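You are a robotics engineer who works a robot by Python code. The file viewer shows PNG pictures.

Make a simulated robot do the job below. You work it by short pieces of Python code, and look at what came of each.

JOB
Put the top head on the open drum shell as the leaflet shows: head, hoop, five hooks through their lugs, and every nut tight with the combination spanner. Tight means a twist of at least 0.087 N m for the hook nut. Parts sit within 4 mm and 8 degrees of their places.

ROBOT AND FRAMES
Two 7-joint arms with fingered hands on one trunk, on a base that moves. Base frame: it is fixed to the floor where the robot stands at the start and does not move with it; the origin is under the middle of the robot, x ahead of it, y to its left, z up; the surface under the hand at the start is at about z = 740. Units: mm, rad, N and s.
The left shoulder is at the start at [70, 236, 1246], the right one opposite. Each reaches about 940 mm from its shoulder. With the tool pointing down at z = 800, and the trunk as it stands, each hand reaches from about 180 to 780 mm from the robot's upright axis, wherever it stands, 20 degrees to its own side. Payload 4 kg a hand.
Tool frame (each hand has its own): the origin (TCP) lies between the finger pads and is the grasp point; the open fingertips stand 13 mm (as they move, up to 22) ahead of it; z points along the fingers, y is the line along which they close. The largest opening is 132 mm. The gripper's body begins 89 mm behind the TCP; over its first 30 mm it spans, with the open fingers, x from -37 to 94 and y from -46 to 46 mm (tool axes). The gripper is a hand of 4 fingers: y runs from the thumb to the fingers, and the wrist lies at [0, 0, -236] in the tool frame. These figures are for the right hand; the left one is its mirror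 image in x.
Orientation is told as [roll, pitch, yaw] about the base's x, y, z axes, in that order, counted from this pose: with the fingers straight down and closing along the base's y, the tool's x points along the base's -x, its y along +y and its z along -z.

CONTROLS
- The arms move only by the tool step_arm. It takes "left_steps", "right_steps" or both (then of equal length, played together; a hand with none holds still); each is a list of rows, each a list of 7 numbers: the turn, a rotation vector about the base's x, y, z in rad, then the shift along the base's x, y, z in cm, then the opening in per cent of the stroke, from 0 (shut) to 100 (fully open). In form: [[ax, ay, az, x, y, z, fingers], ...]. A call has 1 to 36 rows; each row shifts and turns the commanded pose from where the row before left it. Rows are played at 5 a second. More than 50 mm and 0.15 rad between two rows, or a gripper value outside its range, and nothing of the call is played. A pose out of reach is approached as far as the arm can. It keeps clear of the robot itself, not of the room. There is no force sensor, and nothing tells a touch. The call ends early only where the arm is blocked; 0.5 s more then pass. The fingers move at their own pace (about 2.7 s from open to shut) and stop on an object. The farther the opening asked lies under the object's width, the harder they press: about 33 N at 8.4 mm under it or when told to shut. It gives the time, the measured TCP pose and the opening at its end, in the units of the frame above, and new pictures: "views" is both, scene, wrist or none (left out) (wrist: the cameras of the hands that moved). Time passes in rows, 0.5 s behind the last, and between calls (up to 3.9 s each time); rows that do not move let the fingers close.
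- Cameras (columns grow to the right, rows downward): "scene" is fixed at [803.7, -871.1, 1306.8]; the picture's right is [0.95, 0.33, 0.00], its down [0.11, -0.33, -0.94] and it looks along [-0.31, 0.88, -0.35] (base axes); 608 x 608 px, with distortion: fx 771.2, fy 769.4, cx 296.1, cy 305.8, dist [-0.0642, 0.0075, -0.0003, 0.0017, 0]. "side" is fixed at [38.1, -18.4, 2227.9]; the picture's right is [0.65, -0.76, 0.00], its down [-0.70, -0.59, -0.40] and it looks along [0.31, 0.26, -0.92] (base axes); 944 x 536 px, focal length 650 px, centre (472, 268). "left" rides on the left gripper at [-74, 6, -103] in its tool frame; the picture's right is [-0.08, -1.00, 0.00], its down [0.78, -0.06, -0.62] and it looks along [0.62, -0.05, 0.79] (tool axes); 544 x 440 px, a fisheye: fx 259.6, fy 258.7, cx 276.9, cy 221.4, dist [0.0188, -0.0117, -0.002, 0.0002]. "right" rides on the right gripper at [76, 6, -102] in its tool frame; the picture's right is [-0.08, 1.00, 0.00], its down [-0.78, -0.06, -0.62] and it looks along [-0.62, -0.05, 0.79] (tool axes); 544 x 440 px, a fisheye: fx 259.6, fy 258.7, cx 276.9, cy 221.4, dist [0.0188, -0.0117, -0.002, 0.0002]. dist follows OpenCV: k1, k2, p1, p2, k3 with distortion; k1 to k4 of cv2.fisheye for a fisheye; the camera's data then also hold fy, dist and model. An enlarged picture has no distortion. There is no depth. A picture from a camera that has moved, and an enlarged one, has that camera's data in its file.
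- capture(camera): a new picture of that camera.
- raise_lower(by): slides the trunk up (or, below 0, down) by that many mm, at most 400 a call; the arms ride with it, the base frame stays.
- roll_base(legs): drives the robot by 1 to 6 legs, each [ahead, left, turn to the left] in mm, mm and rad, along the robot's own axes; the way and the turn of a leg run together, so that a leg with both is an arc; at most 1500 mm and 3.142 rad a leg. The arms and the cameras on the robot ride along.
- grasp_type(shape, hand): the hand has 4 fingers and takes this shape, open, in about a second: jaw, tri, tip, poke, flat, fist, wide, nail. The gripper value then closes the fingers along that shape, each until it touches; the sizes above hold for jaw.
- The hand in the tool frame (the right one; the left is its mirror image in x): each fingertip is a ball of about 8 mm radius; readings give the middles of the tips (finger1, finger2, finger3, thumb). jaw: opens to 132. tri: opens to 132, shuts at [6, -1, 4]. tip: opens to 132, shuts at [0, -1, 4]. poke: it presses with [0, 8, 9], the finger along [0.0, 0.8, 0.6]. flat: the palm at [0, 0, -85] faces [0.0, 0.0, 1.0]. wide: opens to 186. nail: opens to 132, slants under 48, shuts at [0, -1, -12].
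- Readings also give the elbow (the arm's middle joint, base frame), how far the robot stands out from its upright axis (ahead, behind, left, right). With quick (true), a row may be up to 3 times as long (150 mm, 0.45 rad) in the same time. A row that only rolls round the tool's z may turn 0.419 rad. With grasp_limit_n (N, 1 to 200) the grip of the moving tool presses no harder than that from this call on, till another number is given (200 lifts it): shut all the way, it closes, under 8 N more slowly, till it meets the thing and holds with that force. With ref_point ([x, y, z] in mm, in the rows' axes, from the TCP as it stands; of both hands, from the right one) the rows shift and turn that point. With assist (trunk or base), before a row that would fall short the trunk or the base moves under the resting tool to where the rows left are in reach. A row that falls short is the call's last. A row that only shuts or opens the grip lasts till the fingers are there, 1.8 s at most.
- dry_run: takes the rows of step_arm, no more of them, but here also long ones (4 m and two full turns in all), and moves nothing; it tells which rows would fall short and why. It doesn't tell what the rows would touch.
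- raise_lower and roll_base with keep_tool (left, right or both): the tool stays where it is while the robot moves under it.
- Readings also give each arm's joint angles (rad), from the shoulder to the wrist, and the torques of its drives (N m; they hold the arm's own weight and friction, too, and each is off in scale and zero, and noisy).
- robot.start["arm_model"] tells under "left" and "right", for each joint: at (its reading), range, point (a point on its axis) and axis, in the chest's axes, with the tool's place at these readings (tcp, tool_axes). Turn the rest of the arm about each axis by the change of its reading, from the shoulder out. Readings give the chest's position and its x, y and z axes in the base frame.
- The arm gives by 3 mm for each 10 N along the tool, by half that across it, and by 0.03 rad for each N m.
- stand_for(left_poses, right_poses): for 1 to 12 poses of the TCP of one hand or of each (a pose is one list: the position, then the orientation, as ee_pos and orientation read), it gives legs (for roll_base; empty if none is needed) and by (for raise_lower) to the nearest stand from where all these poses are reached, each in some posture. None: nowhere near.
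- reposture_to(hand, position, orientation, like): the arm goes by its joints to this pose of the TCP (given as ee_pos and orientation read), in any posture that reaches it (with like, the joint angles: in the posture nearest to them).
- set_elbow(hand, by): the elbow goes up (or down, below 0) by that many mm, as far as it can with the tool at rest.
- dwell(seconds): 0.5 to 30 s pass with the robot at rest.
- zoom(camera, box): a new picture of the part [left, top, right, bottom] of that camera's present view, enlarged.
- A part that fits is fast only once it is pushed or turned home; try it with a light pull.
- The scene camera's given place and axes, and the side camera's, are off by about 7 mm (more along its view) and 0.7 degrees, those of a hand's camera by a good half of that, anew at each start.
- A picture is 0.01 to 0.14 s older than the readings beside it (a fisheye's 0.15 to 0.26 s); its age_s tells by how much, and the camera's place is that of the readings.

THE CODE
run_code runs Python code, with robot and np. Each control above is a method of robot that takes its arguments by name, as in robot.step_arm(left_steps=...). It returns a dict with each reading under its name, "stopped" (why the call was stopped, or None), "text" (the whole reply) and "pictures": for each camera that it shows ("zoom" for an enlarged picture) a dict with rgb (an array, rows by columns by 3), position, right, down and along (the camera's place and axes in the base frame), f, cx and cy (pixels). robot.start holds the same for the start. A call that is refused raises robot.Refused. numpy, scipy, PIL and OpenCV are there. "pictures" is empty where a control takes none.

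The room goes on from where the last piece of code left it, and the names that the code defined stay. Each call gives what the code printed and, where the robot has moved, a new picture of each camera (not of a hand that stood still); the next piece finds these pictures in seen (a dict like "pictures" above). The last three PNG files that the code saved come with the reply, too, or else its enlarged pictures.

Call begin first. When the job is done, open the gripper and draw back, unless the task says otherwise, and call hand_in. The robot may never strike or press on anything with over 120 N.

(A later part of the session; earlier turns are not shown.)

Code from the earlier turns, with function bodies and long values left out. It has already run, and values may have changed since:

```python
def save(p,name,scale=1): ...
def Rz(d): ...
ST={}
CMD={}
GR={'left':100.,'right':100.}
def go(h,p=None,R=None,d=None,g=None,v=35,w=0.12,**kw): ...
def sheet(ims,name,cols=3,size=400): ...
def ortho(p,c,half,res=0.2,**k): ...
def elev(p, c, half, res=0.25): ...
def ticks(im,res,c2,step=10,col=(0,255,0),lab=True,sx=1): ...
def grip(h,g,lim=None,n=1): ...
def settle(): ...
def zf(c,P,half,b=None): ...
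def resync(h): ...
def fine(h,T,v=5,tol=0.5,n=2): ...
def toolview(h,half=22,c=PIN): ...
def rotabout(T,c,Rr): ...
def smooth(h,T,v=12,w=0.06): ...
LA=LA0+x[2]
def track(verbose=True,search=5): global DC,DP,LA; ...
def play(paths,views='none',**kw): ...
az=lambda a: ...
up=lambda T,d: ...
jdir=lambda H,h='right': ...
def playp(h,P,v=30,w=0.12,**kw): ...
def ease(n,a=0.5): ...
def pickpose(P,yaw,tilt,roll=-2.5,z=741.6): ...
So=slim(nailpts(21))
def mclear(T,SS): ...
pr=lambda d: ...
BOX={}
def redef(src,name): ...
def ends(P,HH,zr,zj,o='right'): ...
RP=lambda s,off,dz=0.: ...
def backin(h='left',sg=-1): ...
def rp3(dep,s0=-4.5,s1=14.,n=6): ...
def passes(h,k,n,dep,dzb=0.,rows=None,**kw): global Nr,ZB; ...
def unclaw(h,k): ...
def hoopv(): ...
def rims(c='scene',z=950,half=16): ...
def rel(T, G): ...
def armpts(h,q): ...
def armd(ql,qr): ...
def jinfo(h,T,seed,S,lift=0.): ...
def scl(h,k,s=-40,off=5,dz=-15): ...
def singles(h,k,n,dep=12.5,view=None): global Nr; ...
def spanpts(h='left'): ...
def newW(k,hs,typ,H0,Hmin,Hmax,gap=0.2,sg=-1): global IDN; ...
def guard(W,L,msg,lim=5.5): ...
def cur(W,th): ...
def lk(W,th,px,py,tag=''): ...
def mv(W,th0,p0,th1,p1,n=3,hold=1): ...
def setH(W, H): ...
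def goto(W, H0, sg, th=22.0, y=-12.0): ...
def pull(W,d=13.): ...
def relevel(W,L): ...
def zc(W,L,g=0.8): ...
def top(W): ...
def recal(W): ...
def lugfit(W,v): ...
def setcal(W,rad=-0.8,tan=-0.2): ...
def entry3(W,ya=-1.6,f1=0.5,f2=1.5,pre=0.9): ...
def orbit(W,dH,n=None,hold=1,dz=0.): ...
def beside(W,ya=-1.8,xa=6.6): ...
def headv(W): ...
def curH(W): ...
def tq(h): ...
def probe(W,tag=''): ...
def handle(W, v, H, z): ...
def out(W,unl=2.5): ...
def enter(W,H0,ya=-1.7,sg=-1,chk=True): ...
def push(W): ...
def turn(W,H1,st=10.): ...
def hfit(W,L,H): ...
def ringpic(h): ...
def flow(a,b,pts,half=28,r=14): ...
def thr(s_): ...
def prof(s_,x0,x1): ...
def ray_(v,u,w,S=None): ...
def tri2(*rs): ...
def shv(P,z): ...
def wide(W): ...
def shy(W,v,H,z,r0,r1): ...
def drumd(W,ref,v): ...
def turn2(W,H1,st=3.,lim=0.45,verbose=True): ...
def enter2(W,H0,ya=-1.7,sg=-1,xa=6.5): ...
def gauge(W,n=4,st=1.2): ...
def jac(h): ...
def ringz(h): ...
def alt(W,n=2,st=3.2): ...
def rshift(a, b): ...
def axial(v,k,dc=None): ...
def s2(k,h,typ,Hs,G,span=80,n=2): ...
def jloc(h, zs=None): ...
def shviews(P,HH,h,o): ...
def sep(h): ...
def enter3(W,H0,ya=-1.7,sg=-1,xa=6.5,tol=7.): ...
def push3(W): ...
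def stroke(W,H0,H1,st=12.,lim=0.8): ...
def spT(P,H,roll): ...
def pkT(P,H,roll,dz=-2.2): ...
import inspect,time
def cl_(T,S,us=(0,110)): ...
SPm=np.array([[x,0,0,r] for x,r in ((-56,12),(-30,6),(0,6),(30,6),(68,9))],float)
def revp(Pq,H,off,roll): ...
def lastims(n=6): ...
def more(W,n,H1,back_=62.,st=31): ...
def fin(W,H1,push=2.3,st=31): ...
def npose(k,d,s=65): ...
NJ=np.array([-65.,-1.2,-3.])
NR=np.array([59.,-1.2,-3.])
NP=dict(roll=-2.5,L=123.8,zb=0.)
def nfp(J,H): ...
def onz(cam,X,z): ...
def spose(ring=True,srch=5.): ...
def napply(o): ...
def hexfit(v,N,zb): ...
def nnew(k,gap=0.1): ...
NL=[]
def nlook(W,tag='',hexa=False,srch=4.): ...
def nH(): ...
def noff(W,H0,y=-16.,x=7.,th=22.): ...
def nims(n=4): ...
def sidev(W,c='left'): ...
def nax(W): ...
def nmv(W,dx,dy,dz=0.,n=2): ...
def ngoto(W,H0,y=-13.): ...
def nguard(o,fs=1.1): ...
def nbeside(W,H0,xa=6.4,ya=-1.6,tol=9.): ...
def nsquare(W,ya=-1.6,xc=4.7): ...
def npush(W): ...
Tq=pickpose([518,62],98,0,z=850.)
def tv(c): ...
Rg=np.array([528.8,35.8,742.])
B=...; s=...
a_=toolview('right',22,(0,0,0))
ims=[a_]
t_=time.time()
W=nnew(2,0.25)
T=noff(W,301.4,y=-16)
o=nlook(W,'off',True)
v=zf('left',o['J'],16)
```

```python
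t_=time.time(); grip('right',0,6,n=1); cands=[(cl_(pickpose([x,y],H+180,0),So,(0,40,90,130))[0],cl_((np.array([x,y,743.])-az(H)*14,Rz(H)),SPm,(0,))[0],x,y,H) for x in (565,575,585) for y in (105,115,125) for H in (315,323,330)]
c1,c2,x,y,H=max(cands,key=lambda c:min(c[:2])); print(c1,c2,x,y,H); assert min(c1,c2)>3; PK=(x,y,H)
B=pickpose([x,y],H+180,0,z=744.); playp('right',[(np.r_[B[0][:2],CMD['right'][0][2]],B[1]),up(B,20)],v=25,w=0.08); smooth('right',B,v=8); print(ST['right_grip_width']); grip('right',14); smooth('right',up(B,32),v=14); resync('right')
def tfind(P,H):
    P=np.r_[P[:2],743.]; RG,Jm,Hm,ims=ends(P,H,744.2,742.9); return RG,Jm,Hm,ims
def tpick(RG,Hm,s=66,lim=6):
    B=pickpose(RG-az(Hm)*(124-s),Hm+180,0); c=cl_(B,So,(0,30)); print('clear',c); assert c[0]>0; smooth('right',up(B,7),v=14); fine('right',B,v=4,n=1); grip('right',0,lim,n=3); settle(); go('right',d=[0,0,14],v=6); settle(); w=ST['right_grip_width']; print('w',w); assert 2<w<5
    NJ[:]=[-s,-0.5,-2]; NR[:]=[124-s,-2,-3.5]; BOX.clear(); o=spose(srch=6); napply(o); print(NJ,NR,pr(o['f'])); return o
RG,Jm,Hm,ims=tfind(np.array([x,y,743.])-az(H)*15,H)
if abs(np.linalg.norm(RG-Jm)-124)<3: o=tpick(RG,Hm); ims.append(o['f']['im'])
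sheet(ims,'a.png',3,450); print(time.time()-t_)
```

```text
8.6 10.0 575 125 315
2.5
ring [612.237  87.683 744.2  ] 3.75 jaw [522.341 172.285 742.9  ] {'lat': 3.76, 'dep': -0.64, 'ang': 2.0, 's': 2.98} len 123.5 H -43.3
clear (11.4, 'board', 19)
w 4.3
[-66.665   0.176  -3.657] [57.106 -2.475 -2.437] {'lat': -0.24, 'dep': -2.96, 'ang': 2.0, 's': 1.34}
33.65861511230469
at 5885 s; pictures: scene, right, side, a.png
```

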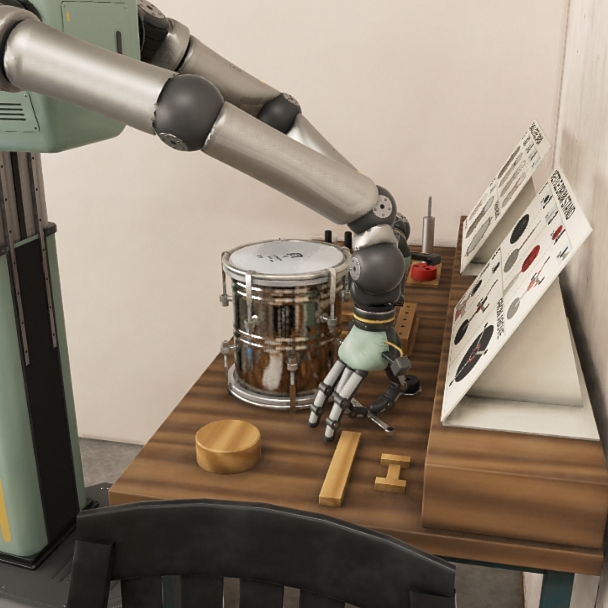

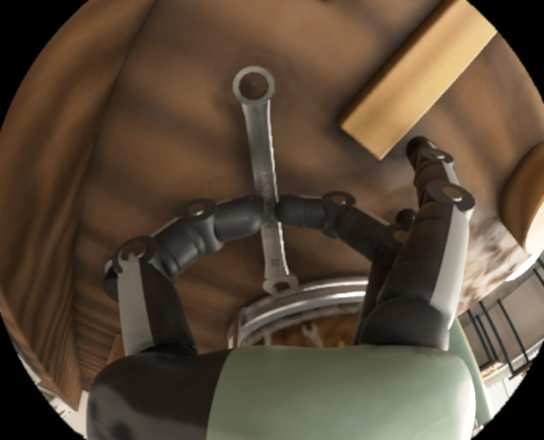

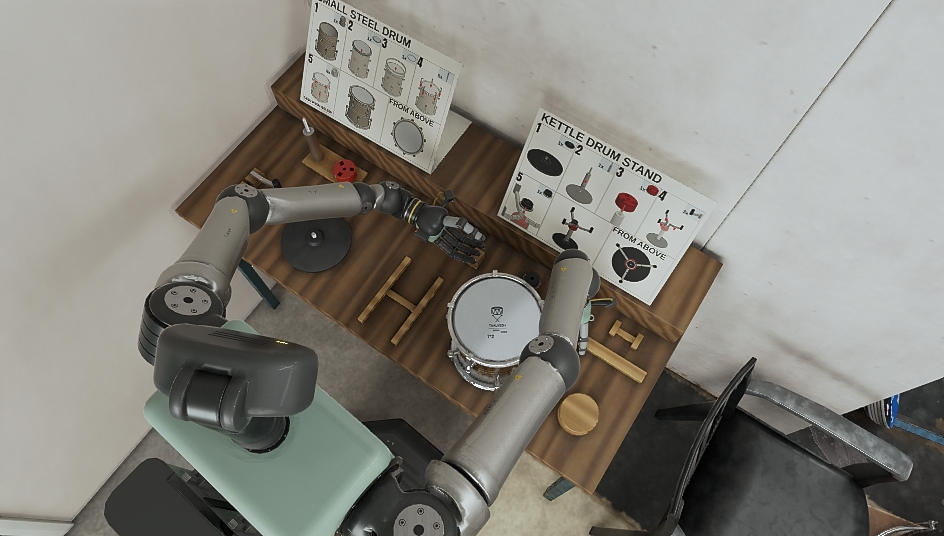

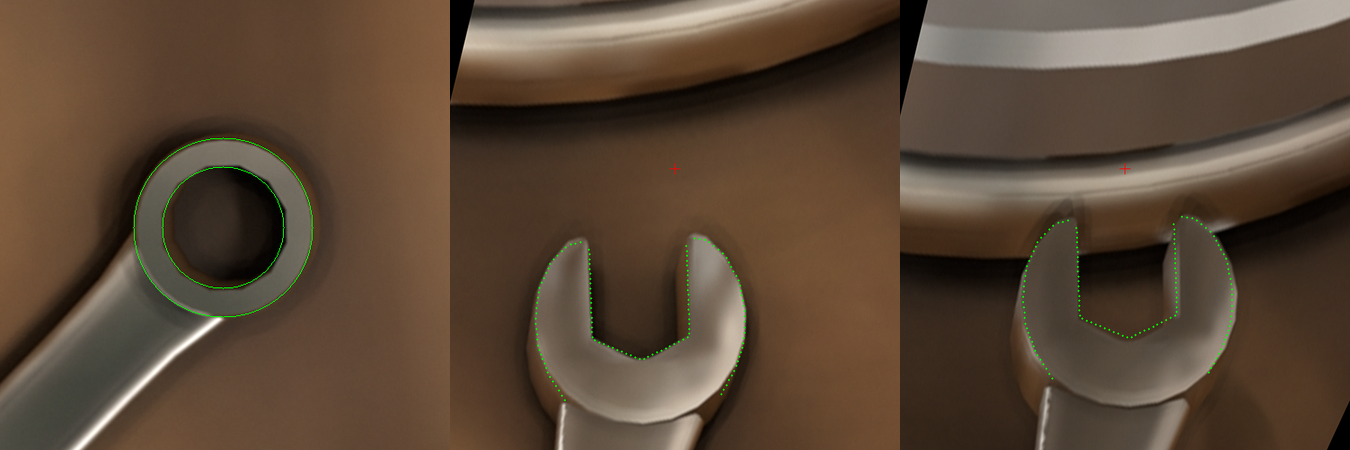

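```python
t_=time.time(); NP['roll']=-2.0; W['H0']=305.; T=noff(W,305.,y=-16); C=CMD['right']
playp('right',[(C[0]+az(320)*12+[0,0,15],C[1]),(C[0]+az(320)*12+[0,0,115],C[1])],v=22,w=0.09); smooth('right',T,v=8)
r=nbeside(W,305.,xa=6.3,ya=-0.3); print(r); o=W['L']; v=zf('left',o['J'],16)
sheet([o['f']['im'],o['v'],sidev(W),zf('scene',o['N'],20)],'a.png',4,400); print(time.time()-t_,W['cal'],W['H0'])
```

```text
off tip 7.5 -13.7 dz 0.2 H -33.0 J [-66.7  -0.2  -3.2] R [57.  -2.7] lug [0.1 0.1] s 2.1 1.4 2.3 a 1.0 w 4.3 ph 20 (1.11,0.15) lat 0.4 near -0.5
beside tip 6.8 -7.3 dz -1.9 H -33.0 J [-66.8  -0.3  -3.3] R [56.9 -2.9] lug [-1.4  2.2] s 1.8 1.5 2.4 a 3.5 w 4.3 
beside tip 6.6 -6.5 dz -0.6 H -33.0 J [-66.8  -0.3  -3.3] R [56.9 -2.9] lug [-1.8  1.4] s 2.0 1.5 2.3 a 1.5 w 4.3 
beside tip 5.7 -0.4 dz -0.0 H -33.0 J [-66.8  -0.3  -3.2] R [57.  -2.9] lug [-0.2  1.4] s 1.7 1.5 2.3 a 0.0 w 4.3 
ok
53.82205367088318 [-1.549  1.086  0.   ] 304.91999999999996
at 5894 s; pictures: scene, right, side, a.png
```

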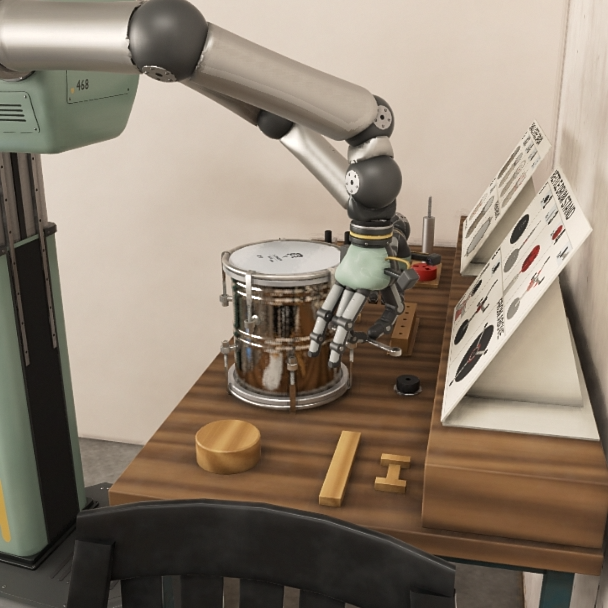

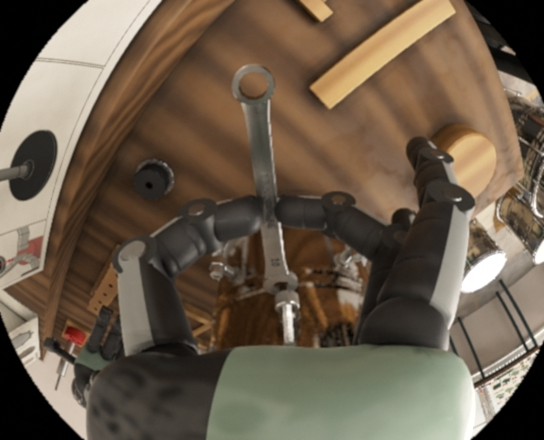

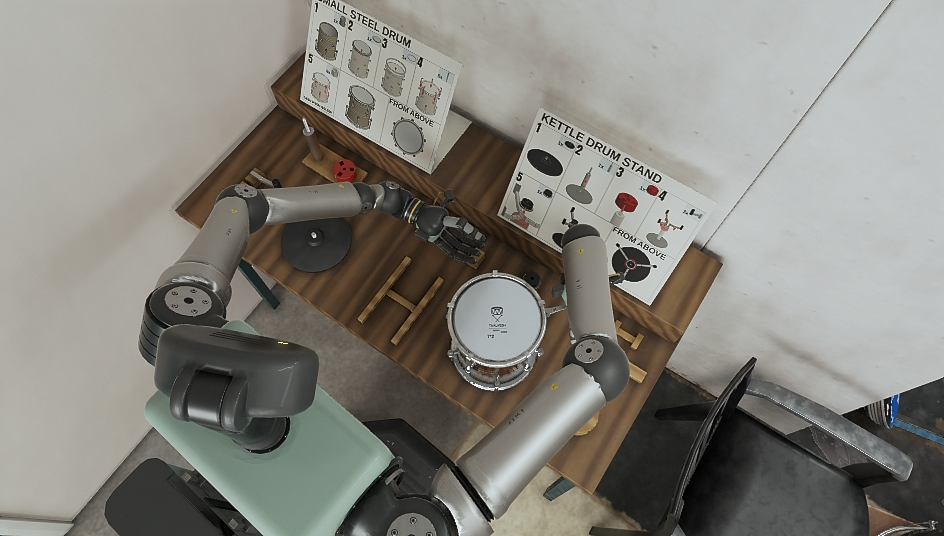

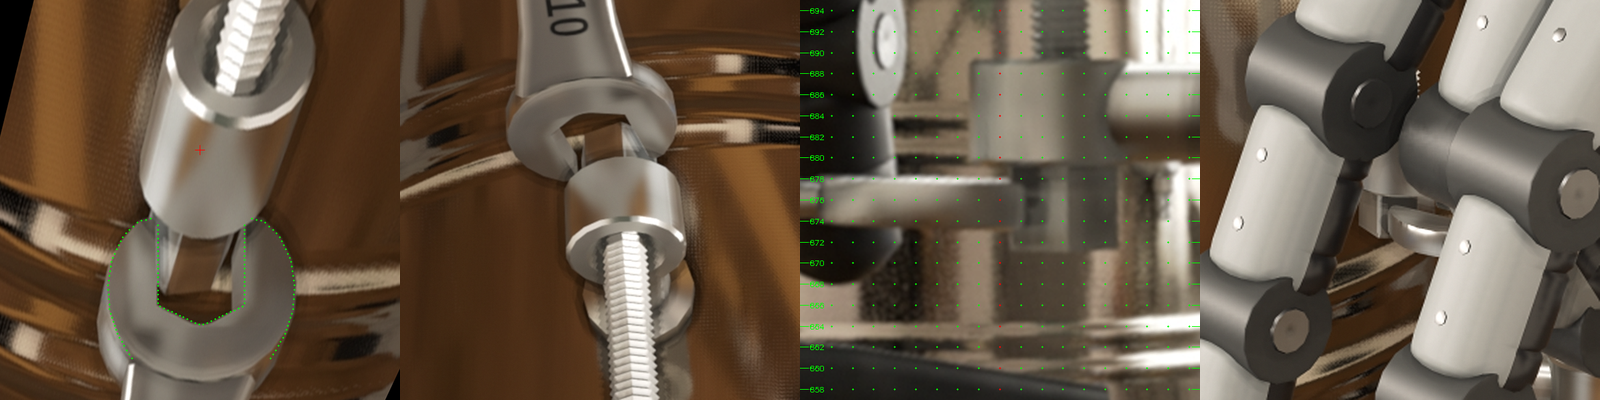

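```python
src=inspect.getsource(nlook).replace("N=Lm+W['cal']-[0,0,14+W['gap']]","u=(Lm-o['cam'])*[1,1,0]; u/=np.linalg.norm(u); W.setdefault('offs',[]).append(W['off'].copy()); b=0.5*((W['off']-np.mean(W['offs'][-12:],0))@u)/1.4; Lm=onz(o['cam'],Lm,Lm[2]+b); N=Lm+W['cal']-[0,0,14+W['gap']]"); redef(src,'nlook')
W['offs']=[np.array(q) for q in ([-0.4,-0.1,0],[-0.3,0.7,0],[-0.3,1.3,0],[0.1,0.2,0],[-0.8,0.5,0],[1,0.6,0],[0.1,0.1,0],[-1.4,2.2,0],[-1.8,1.4,0],[-0.2,1.4,0])]
t_=time.time(); o=nsquare(W,ya=0.2,xc=3.8); sheet([o['f']['im'],o['v'],sidev(W)],'a.png',3,480); print(time.time()-t_)
```

```text
sq tip 5.0 -1.7 dz 0.5 H -56.2 J [-66.3  -1.7  -3.6] R [57.5 -2.3] lug [0.  0.4] s 1.7 1.4 2.8 a 0.0 w 3.1 
26.638588666915894
at 5897 s; pictures: scene, right, side, a.png
```

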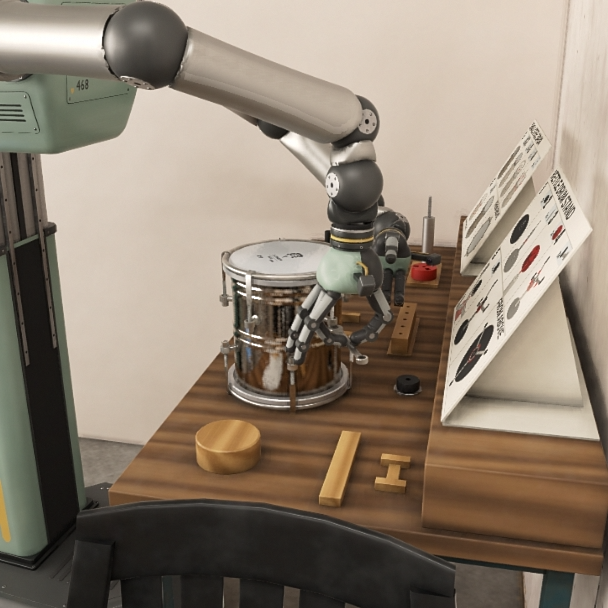

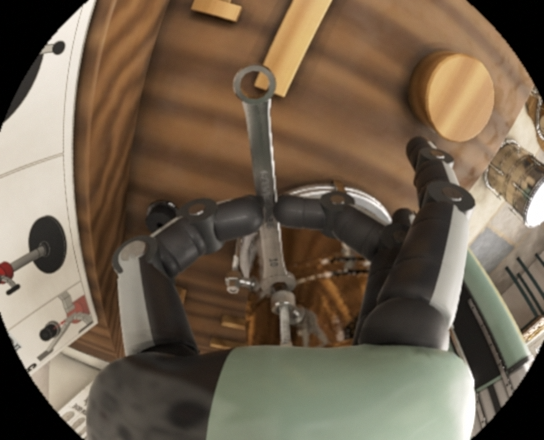

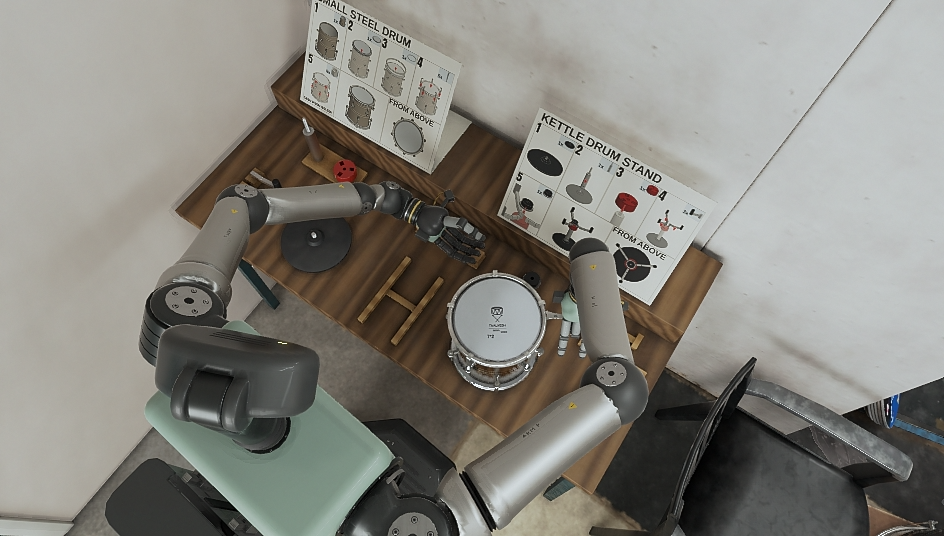

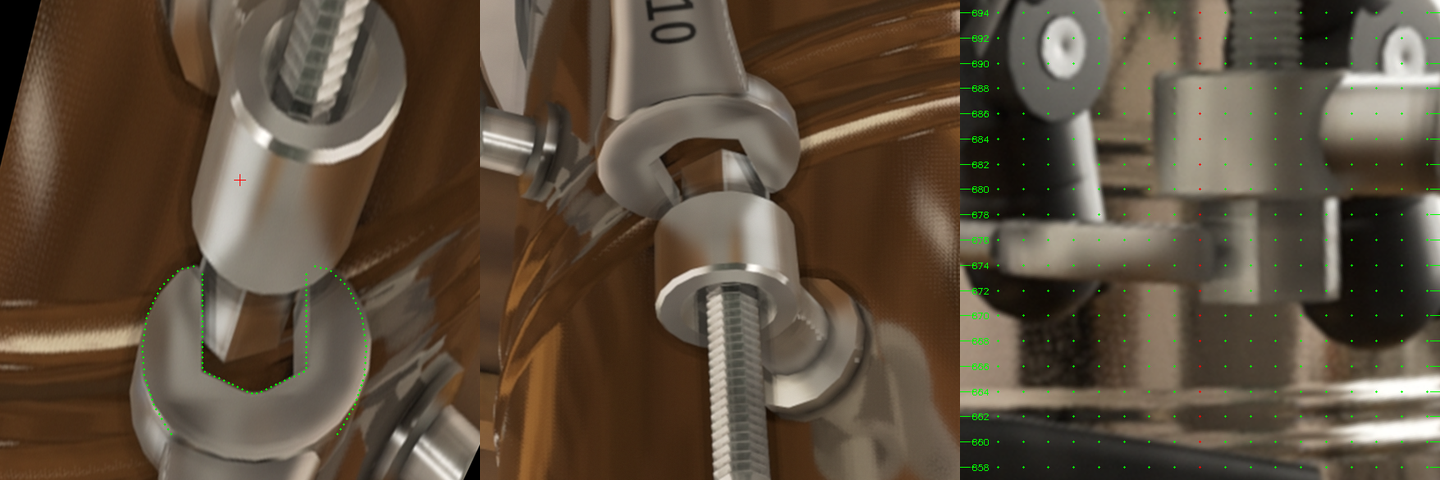

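```python
t_=time.time(); o=W['L']; ex,ey=nax(W); T=CMD['right']; Nc=T[0]+T[1]@(o['R'].T@(o['N']-o['t'])); T1=(T[0]+ex*0.9,T[1]); T2=rotabout(T1,Nc,Rz(-10.)); W['H0']=293.5; ex,ey=nax(W)
play({'right':[T1,rotabout(T1,Nc,Rz(-5.)),T2,(T2[0]+ey*1.2,T2[1]),(T2[0]+ey*2.4,T2[1])]}); print(time.time()-t_); o=nlook(W,'in'); print(time.time()-t_)
sheet([o['f']['im'],o['v'],sidev(W)],'a.png',3,480); print(time.time()-t_)
```

```text
5.801528215408325
in tip 5.0 -1.6 dz 0.6 H -66.2 J [-65.2  -1.1  -4.4] R [58.6 -2.1] lug [-0.7  1. ] s 1.6 1.6 2.8 a 0.0 w 3.0 
14.27305269241333
18.20980930328369
at 5899 s; pictures: scene, right, side, a.png
```

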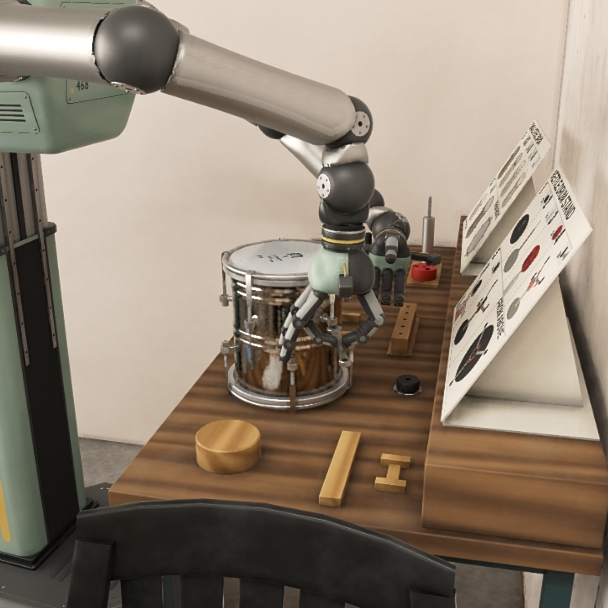

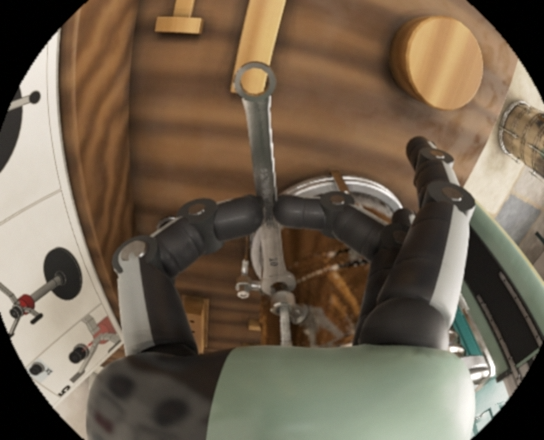

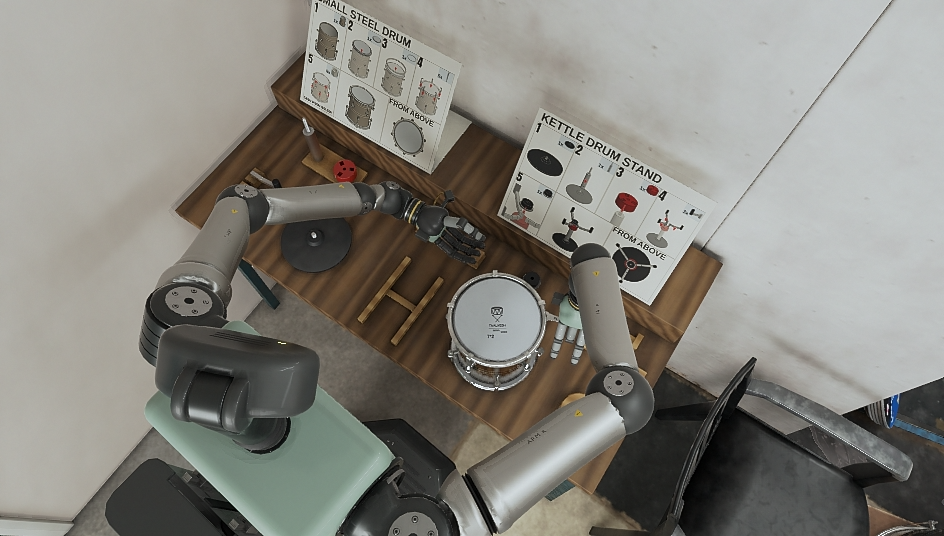

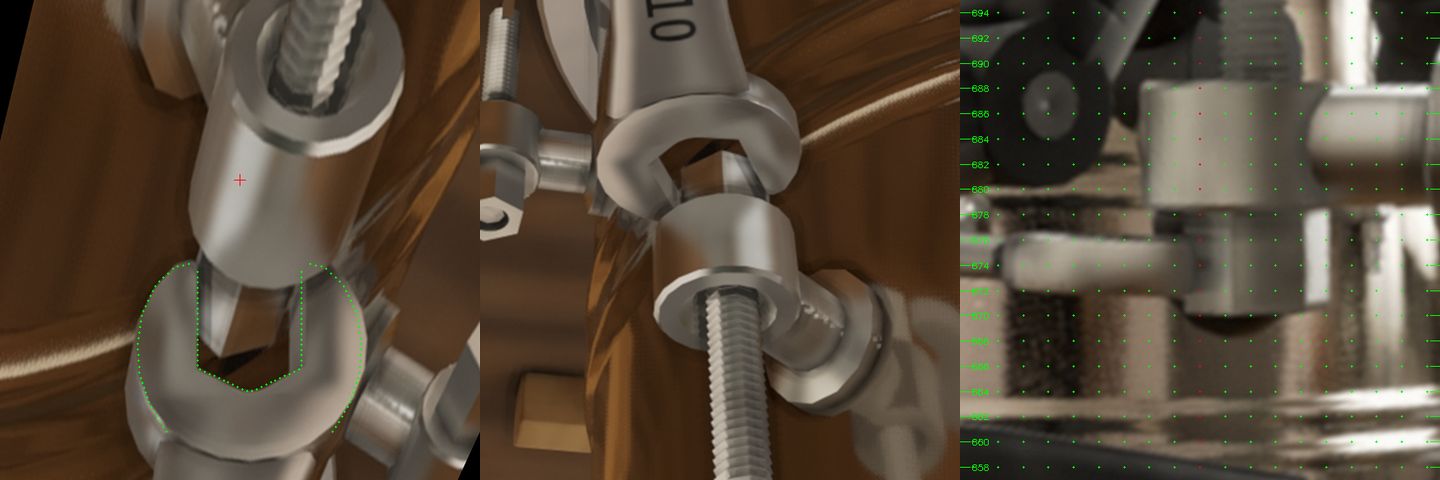

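```python
def norbit(W,dH,rate=5.5,push=0.):
    o=W['L']; T=CMD['right']; Nc=T[0]+T[1]@(o['R'].T@(o['N']-o['t'])); n=max(2,int(np.ceil(abs(dH)/rate))); ey=jdir(o['H'],'right'); dz=0.3*float(np.clip(o['dz'],-2,2))
    play({'right':[rotabout((T[0]+(ey*push+[0,0,dz])*s,T[1]),Nc,Rz(dH*s)) for s in ease(n,0.4)]}); W['H0']=o['H']+dH
t_=time.time(); napply(o); norbit(W,28); o=nlook(W,'turn',True); nguard(o,0.8); napply(o); norbit(W,28); o=nlook(W,'turn',True)
sheet([NL[-2]['f']['im'],NL[-2]['v'],o['f']['im'],o['v'],sidev(W)],'a.png',3,450); print(time.time()-t_)
```

```text
turn tip 5.6 -1.6 dz 0.6 H -37.4 J [-63.7  -0.9  -3.1] R [60.  -2.9] lug [-1.   0.8] s 2.2 1.7 2.4 a 1.5 w 3.0 ph 57 (0.81,0.09) lat 0.4 near 0.1
turn tip 5.4 -0.6 dz 1.4 H -8.2 J [-63.8   0.7  -2.8] R [59.9 -3.9] lug [-1.5  0.4] s 1.8 1.5 2.6 a 1.5 w 3.0 ph 21 (0.86,0.17) lat -0.4 near -0.3
40.83196544647217
at 5903 s; pictures: scene, right, side, a.png
```

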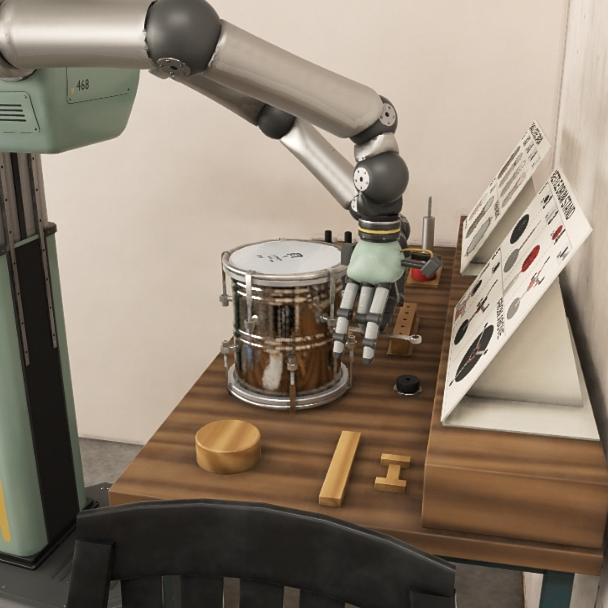

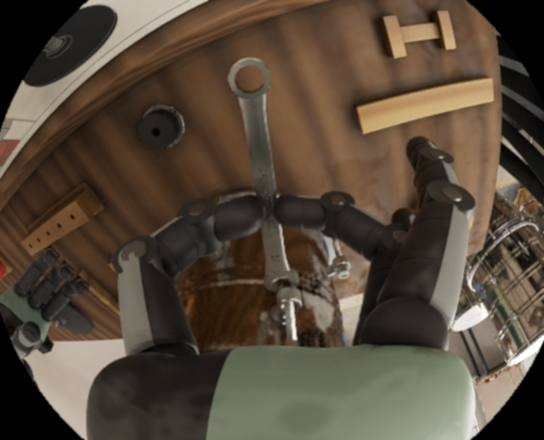

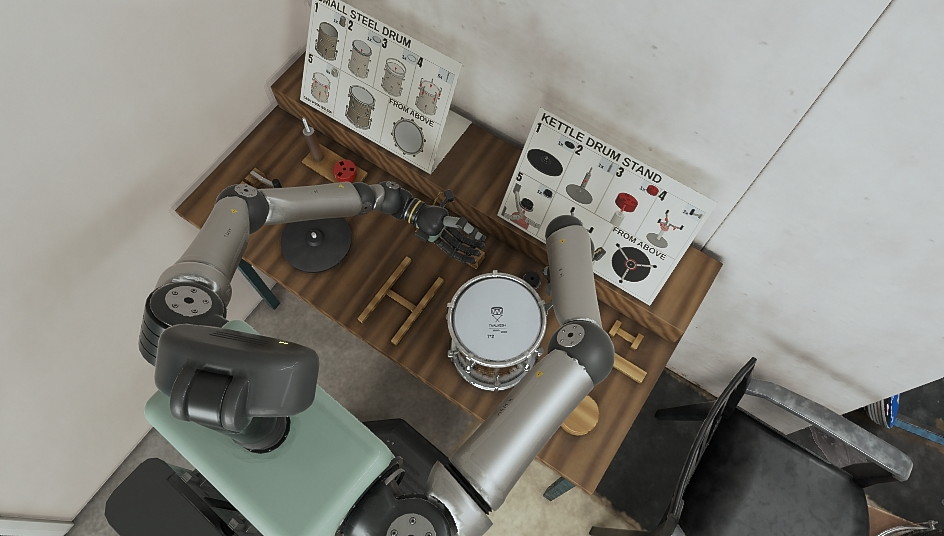

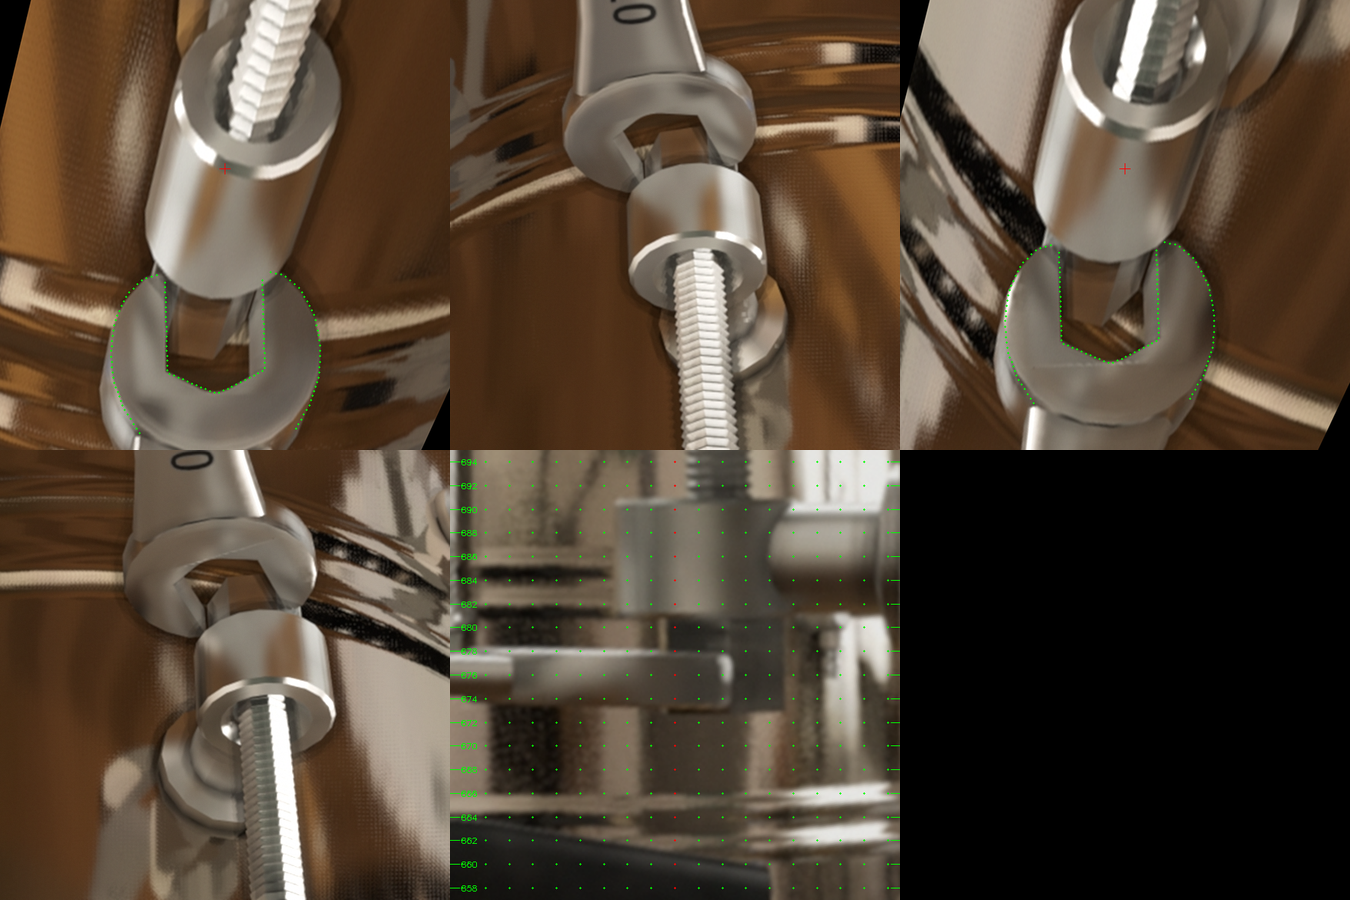

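```python
t_=time.time(); napply(o); print(mclear(nfp(o['N'],382),[So])); norbit(W,29,push=1.2); o=nlook(W,'turn',True); print('delta',(o['H']-(o['hx']['caz']-14.6)+30)%60-30)
sheet([o['f']['im'],o['v'],o['hx']['im']],'a.png',3,450); print(time.time()-t_)
```

```text
(3.6, 'hoop', 60)
turn tip 4.7 0.9 dz 1.1 H 21.4 J [-63.8   1.2  -2.2] R [59.8 -4.7] lug [1.5 1.6] s 2.0 1.4 2.6 a 2.0 w 3.0 ph 42 (0.66,0.05) lat -1.8 near 1.3
delta -6.000478812561688
19.523756742477417
at 5905 s; pictures: scene, right, side, a.png
```

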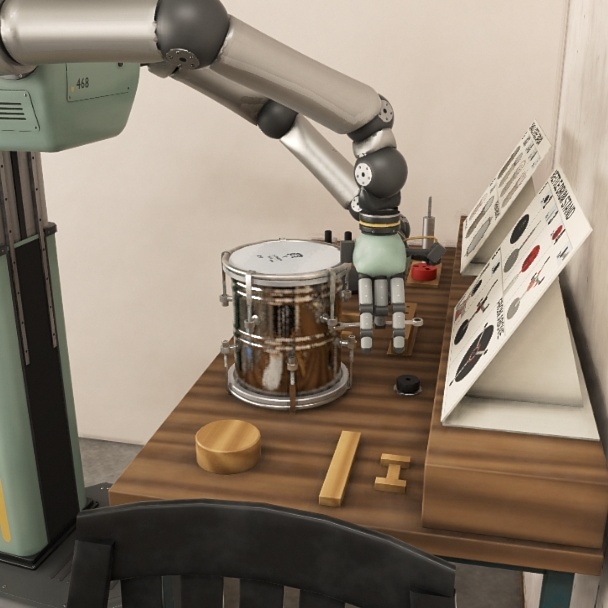

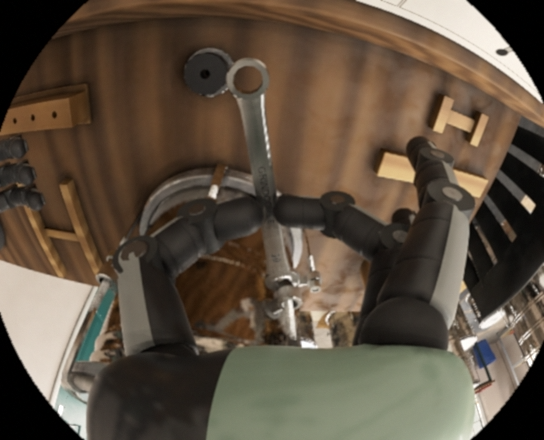

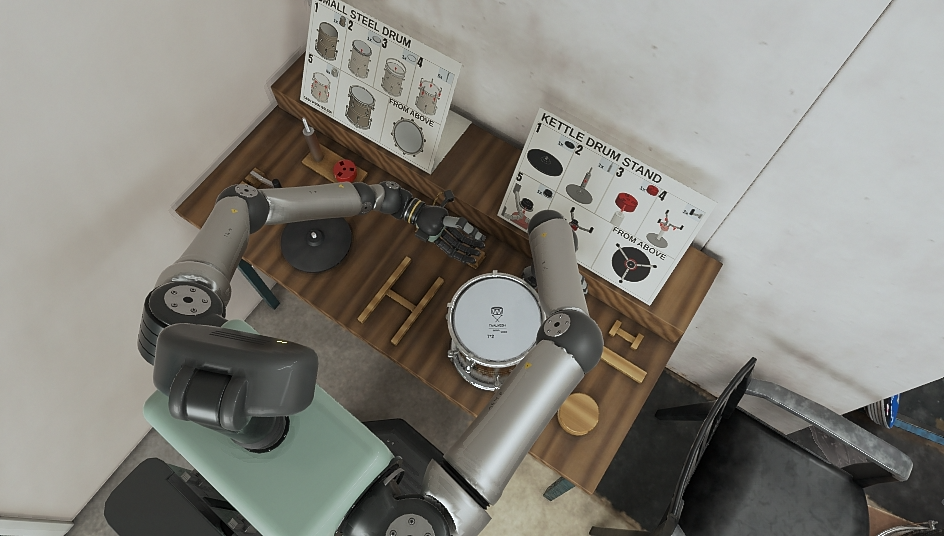

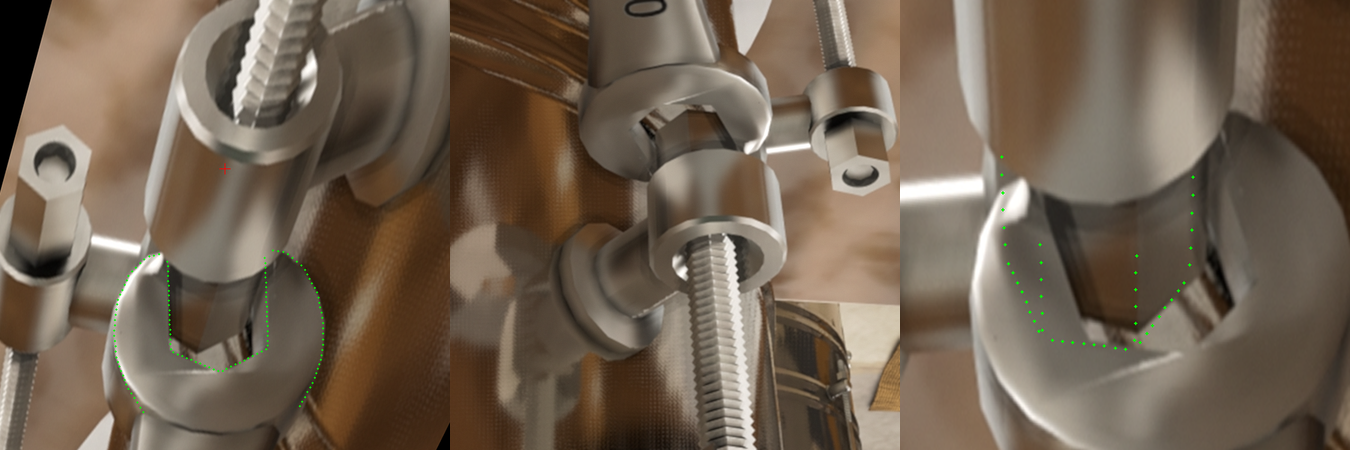

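```python
def nout(W,unl=3.,d=13.):
    o=W['L']; T=CMD['right']; Nc=T[0]+T[1]@(o['R'].T@(o['N']-o['t'])); T1=rotabout(T,Nc,Rz(-unl)); j=jdir(nH()-unl,'right'); play({'right':[T1]+[(T1[0]-j*d*s,T1[1]) for s in (0.1,0.3,0.65,1.)]})
redef(inspect.getsource(nlook).replace("srch=4.):","srch=4.,ring=True):").replace("spose(True,srch)","spose(ring,srch); o.setdefault('sr',9.); o.setdefault('imr',None)"),'nlook')
redef(inspect.getsource(nbeside).replace("nlook(W,'beside')","nlook(W,'beside',ring=False)").replace("-4.6-tp[1]","-4.0-tp[1]").replace("min(ty,-4.6)","min(ty,-4.0)").replace("ya-0.8<ty<ya+0.7","ya-1.0<ty<ya+0.8"),'nbeside')
t_=time.time(); nout(W,6.); W['sg']=-1; W['gap']=0.1; r=nbeside(W,310.4,xa=6.4,ya=0.2,tol=12); print(r,W['H0'],time.time()-t_); a_=sidev(W)
if r=='ok': o=nsquare(W,ya=0.9,xc=3.9); sheet([NL[-2]['f']['im'],a_,o['f']['im'],sidev(W)],'a.png',4,380)
else: nims()
print(time.time()-t_)
```

```text
off tip 6.4 -15.0 dz -0.0 H -71.2 J [-63.7   0.8  -1.8] R [60.  -4.2] lug [-1.3  1. ] s 2.2 1.5 2.8 a 2.5 w 3.0 ph 32 (1.03,0.23) lat 0.6 near -0.1
beside tip 7.6 -3.0 dz 0.8 H -71.1 J [-63.7   1.   -1.6] R [60.  -4.2] lug [ 1.  -0.1] s 1.8 1.5 9.0 a 2.5 w 3.0 
beside tip 6.1 -0.3 dz -0.2 H -71.3 J [-63.7   0.7  -1.5] R [60.  -4.2] lug [-0.2  0.5] s 1.7 1.5 9.0 a 1.5 w 3.0 
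ok 315.59999999999997 39.70476317405701
sq tip 4.8 -0.7 dz -0.9 H -44.6 J [-63.5   0.7  -2.6] R [60.2 -4.4] lug [-0.7  1. ] s 1.7 1.7 3.0 a 0.0 w 3.0 
66.43180584907532
at 5917 s; pictures: scene, right, side, a.png
```

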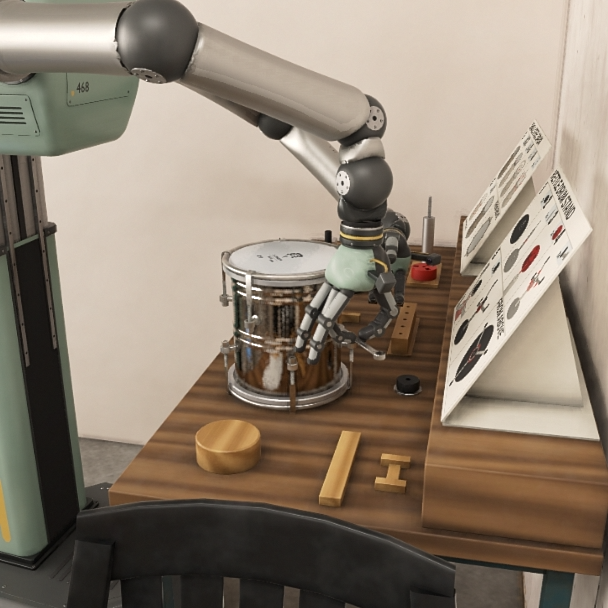

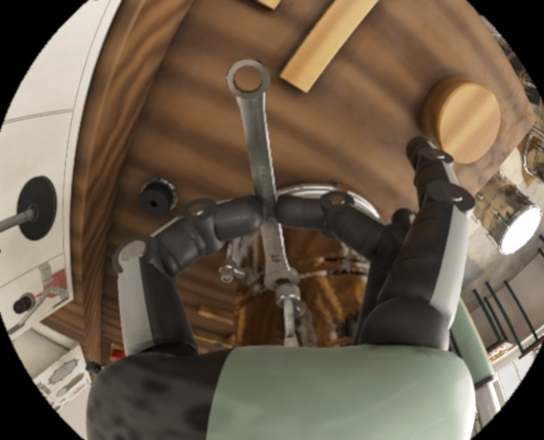

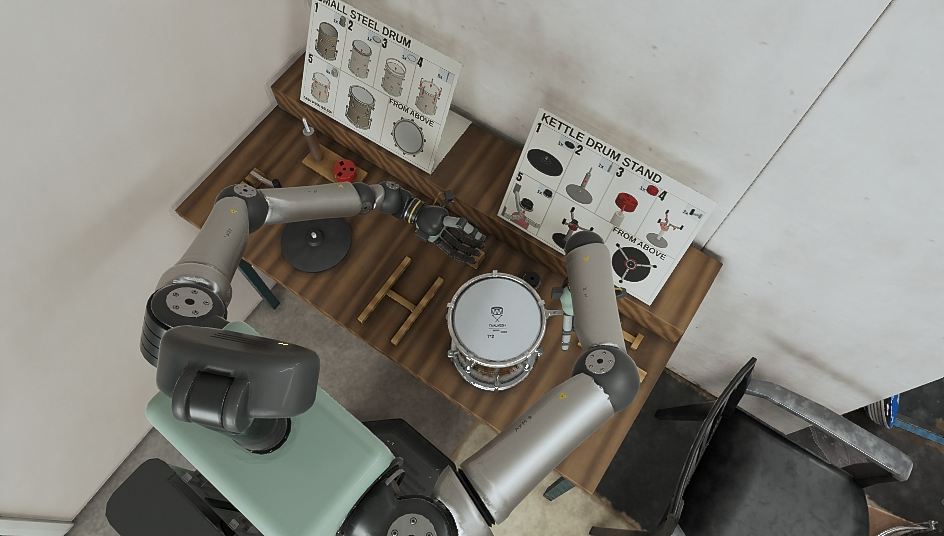

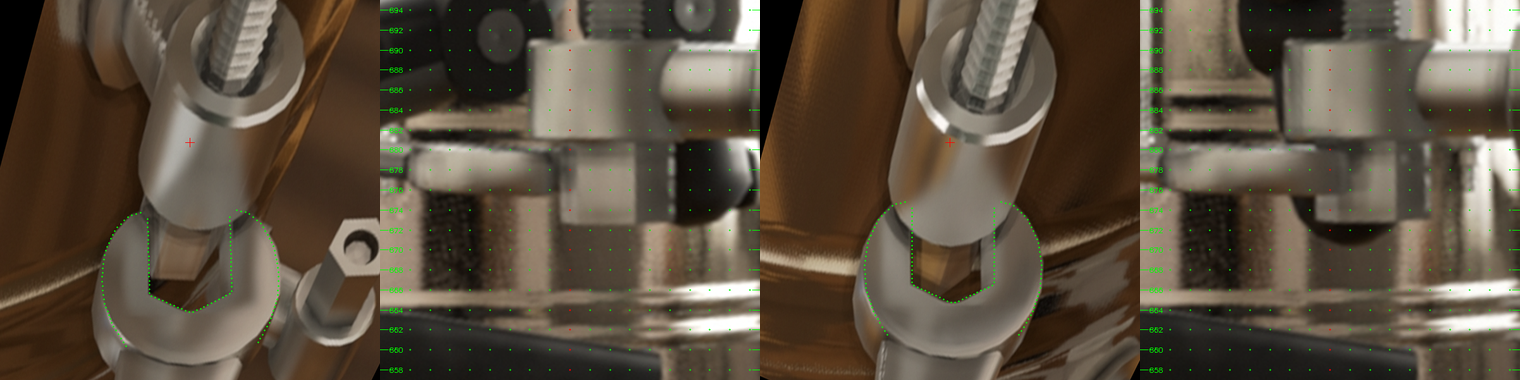

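```python
t_=time.time(); nmv(W,0.4,2.6,-0.6); o=nlook(W,'in'); nguard(o,0.7)
if o['tip'][1]>0.6:
    nmv(W,0,min(6.6-o['tip'][1],4.5),0.3*o['dz'],3); o=nlook(W,'in'); nguard(o,0.6); a_=o['f']['im']
    if o['tip'][1]>3: norbit(W,32); o=nlook(W,'turn')
sheet([i for o in NL[-3:] for i in (o['f']['im'],o['v'])],'a.png',3,420); print(time.time()-t_)
```

```text
in tip 5.0 3.4 dz 0.5 H -43.7 J [-63.7   1.7  -1.8] R [59.9 -5.4] lug [-0.7  1.2] s 1.5 1.5 2.7 a 1.5 w 3.0 
in tip 5.2 6.2 dz 0.9 H -43.3 J [-63.7   2.1  -1. ] R [59.9 -5.7] lug [-0.8  1.8] s 1.5 1.6 2.7 a -0.5 w 3.0 
turn tip 5.1 6.0 dz 1.8 H -11.5 J [-63.6   2.3  -1.1] R [59.9 -5.6] lug [0.  0.7] s 1.4 1.6 2.3 a -0.5 w 2.9 
48.61493182182312
at 5922 s; pictures: scene, right, side, a.png
```

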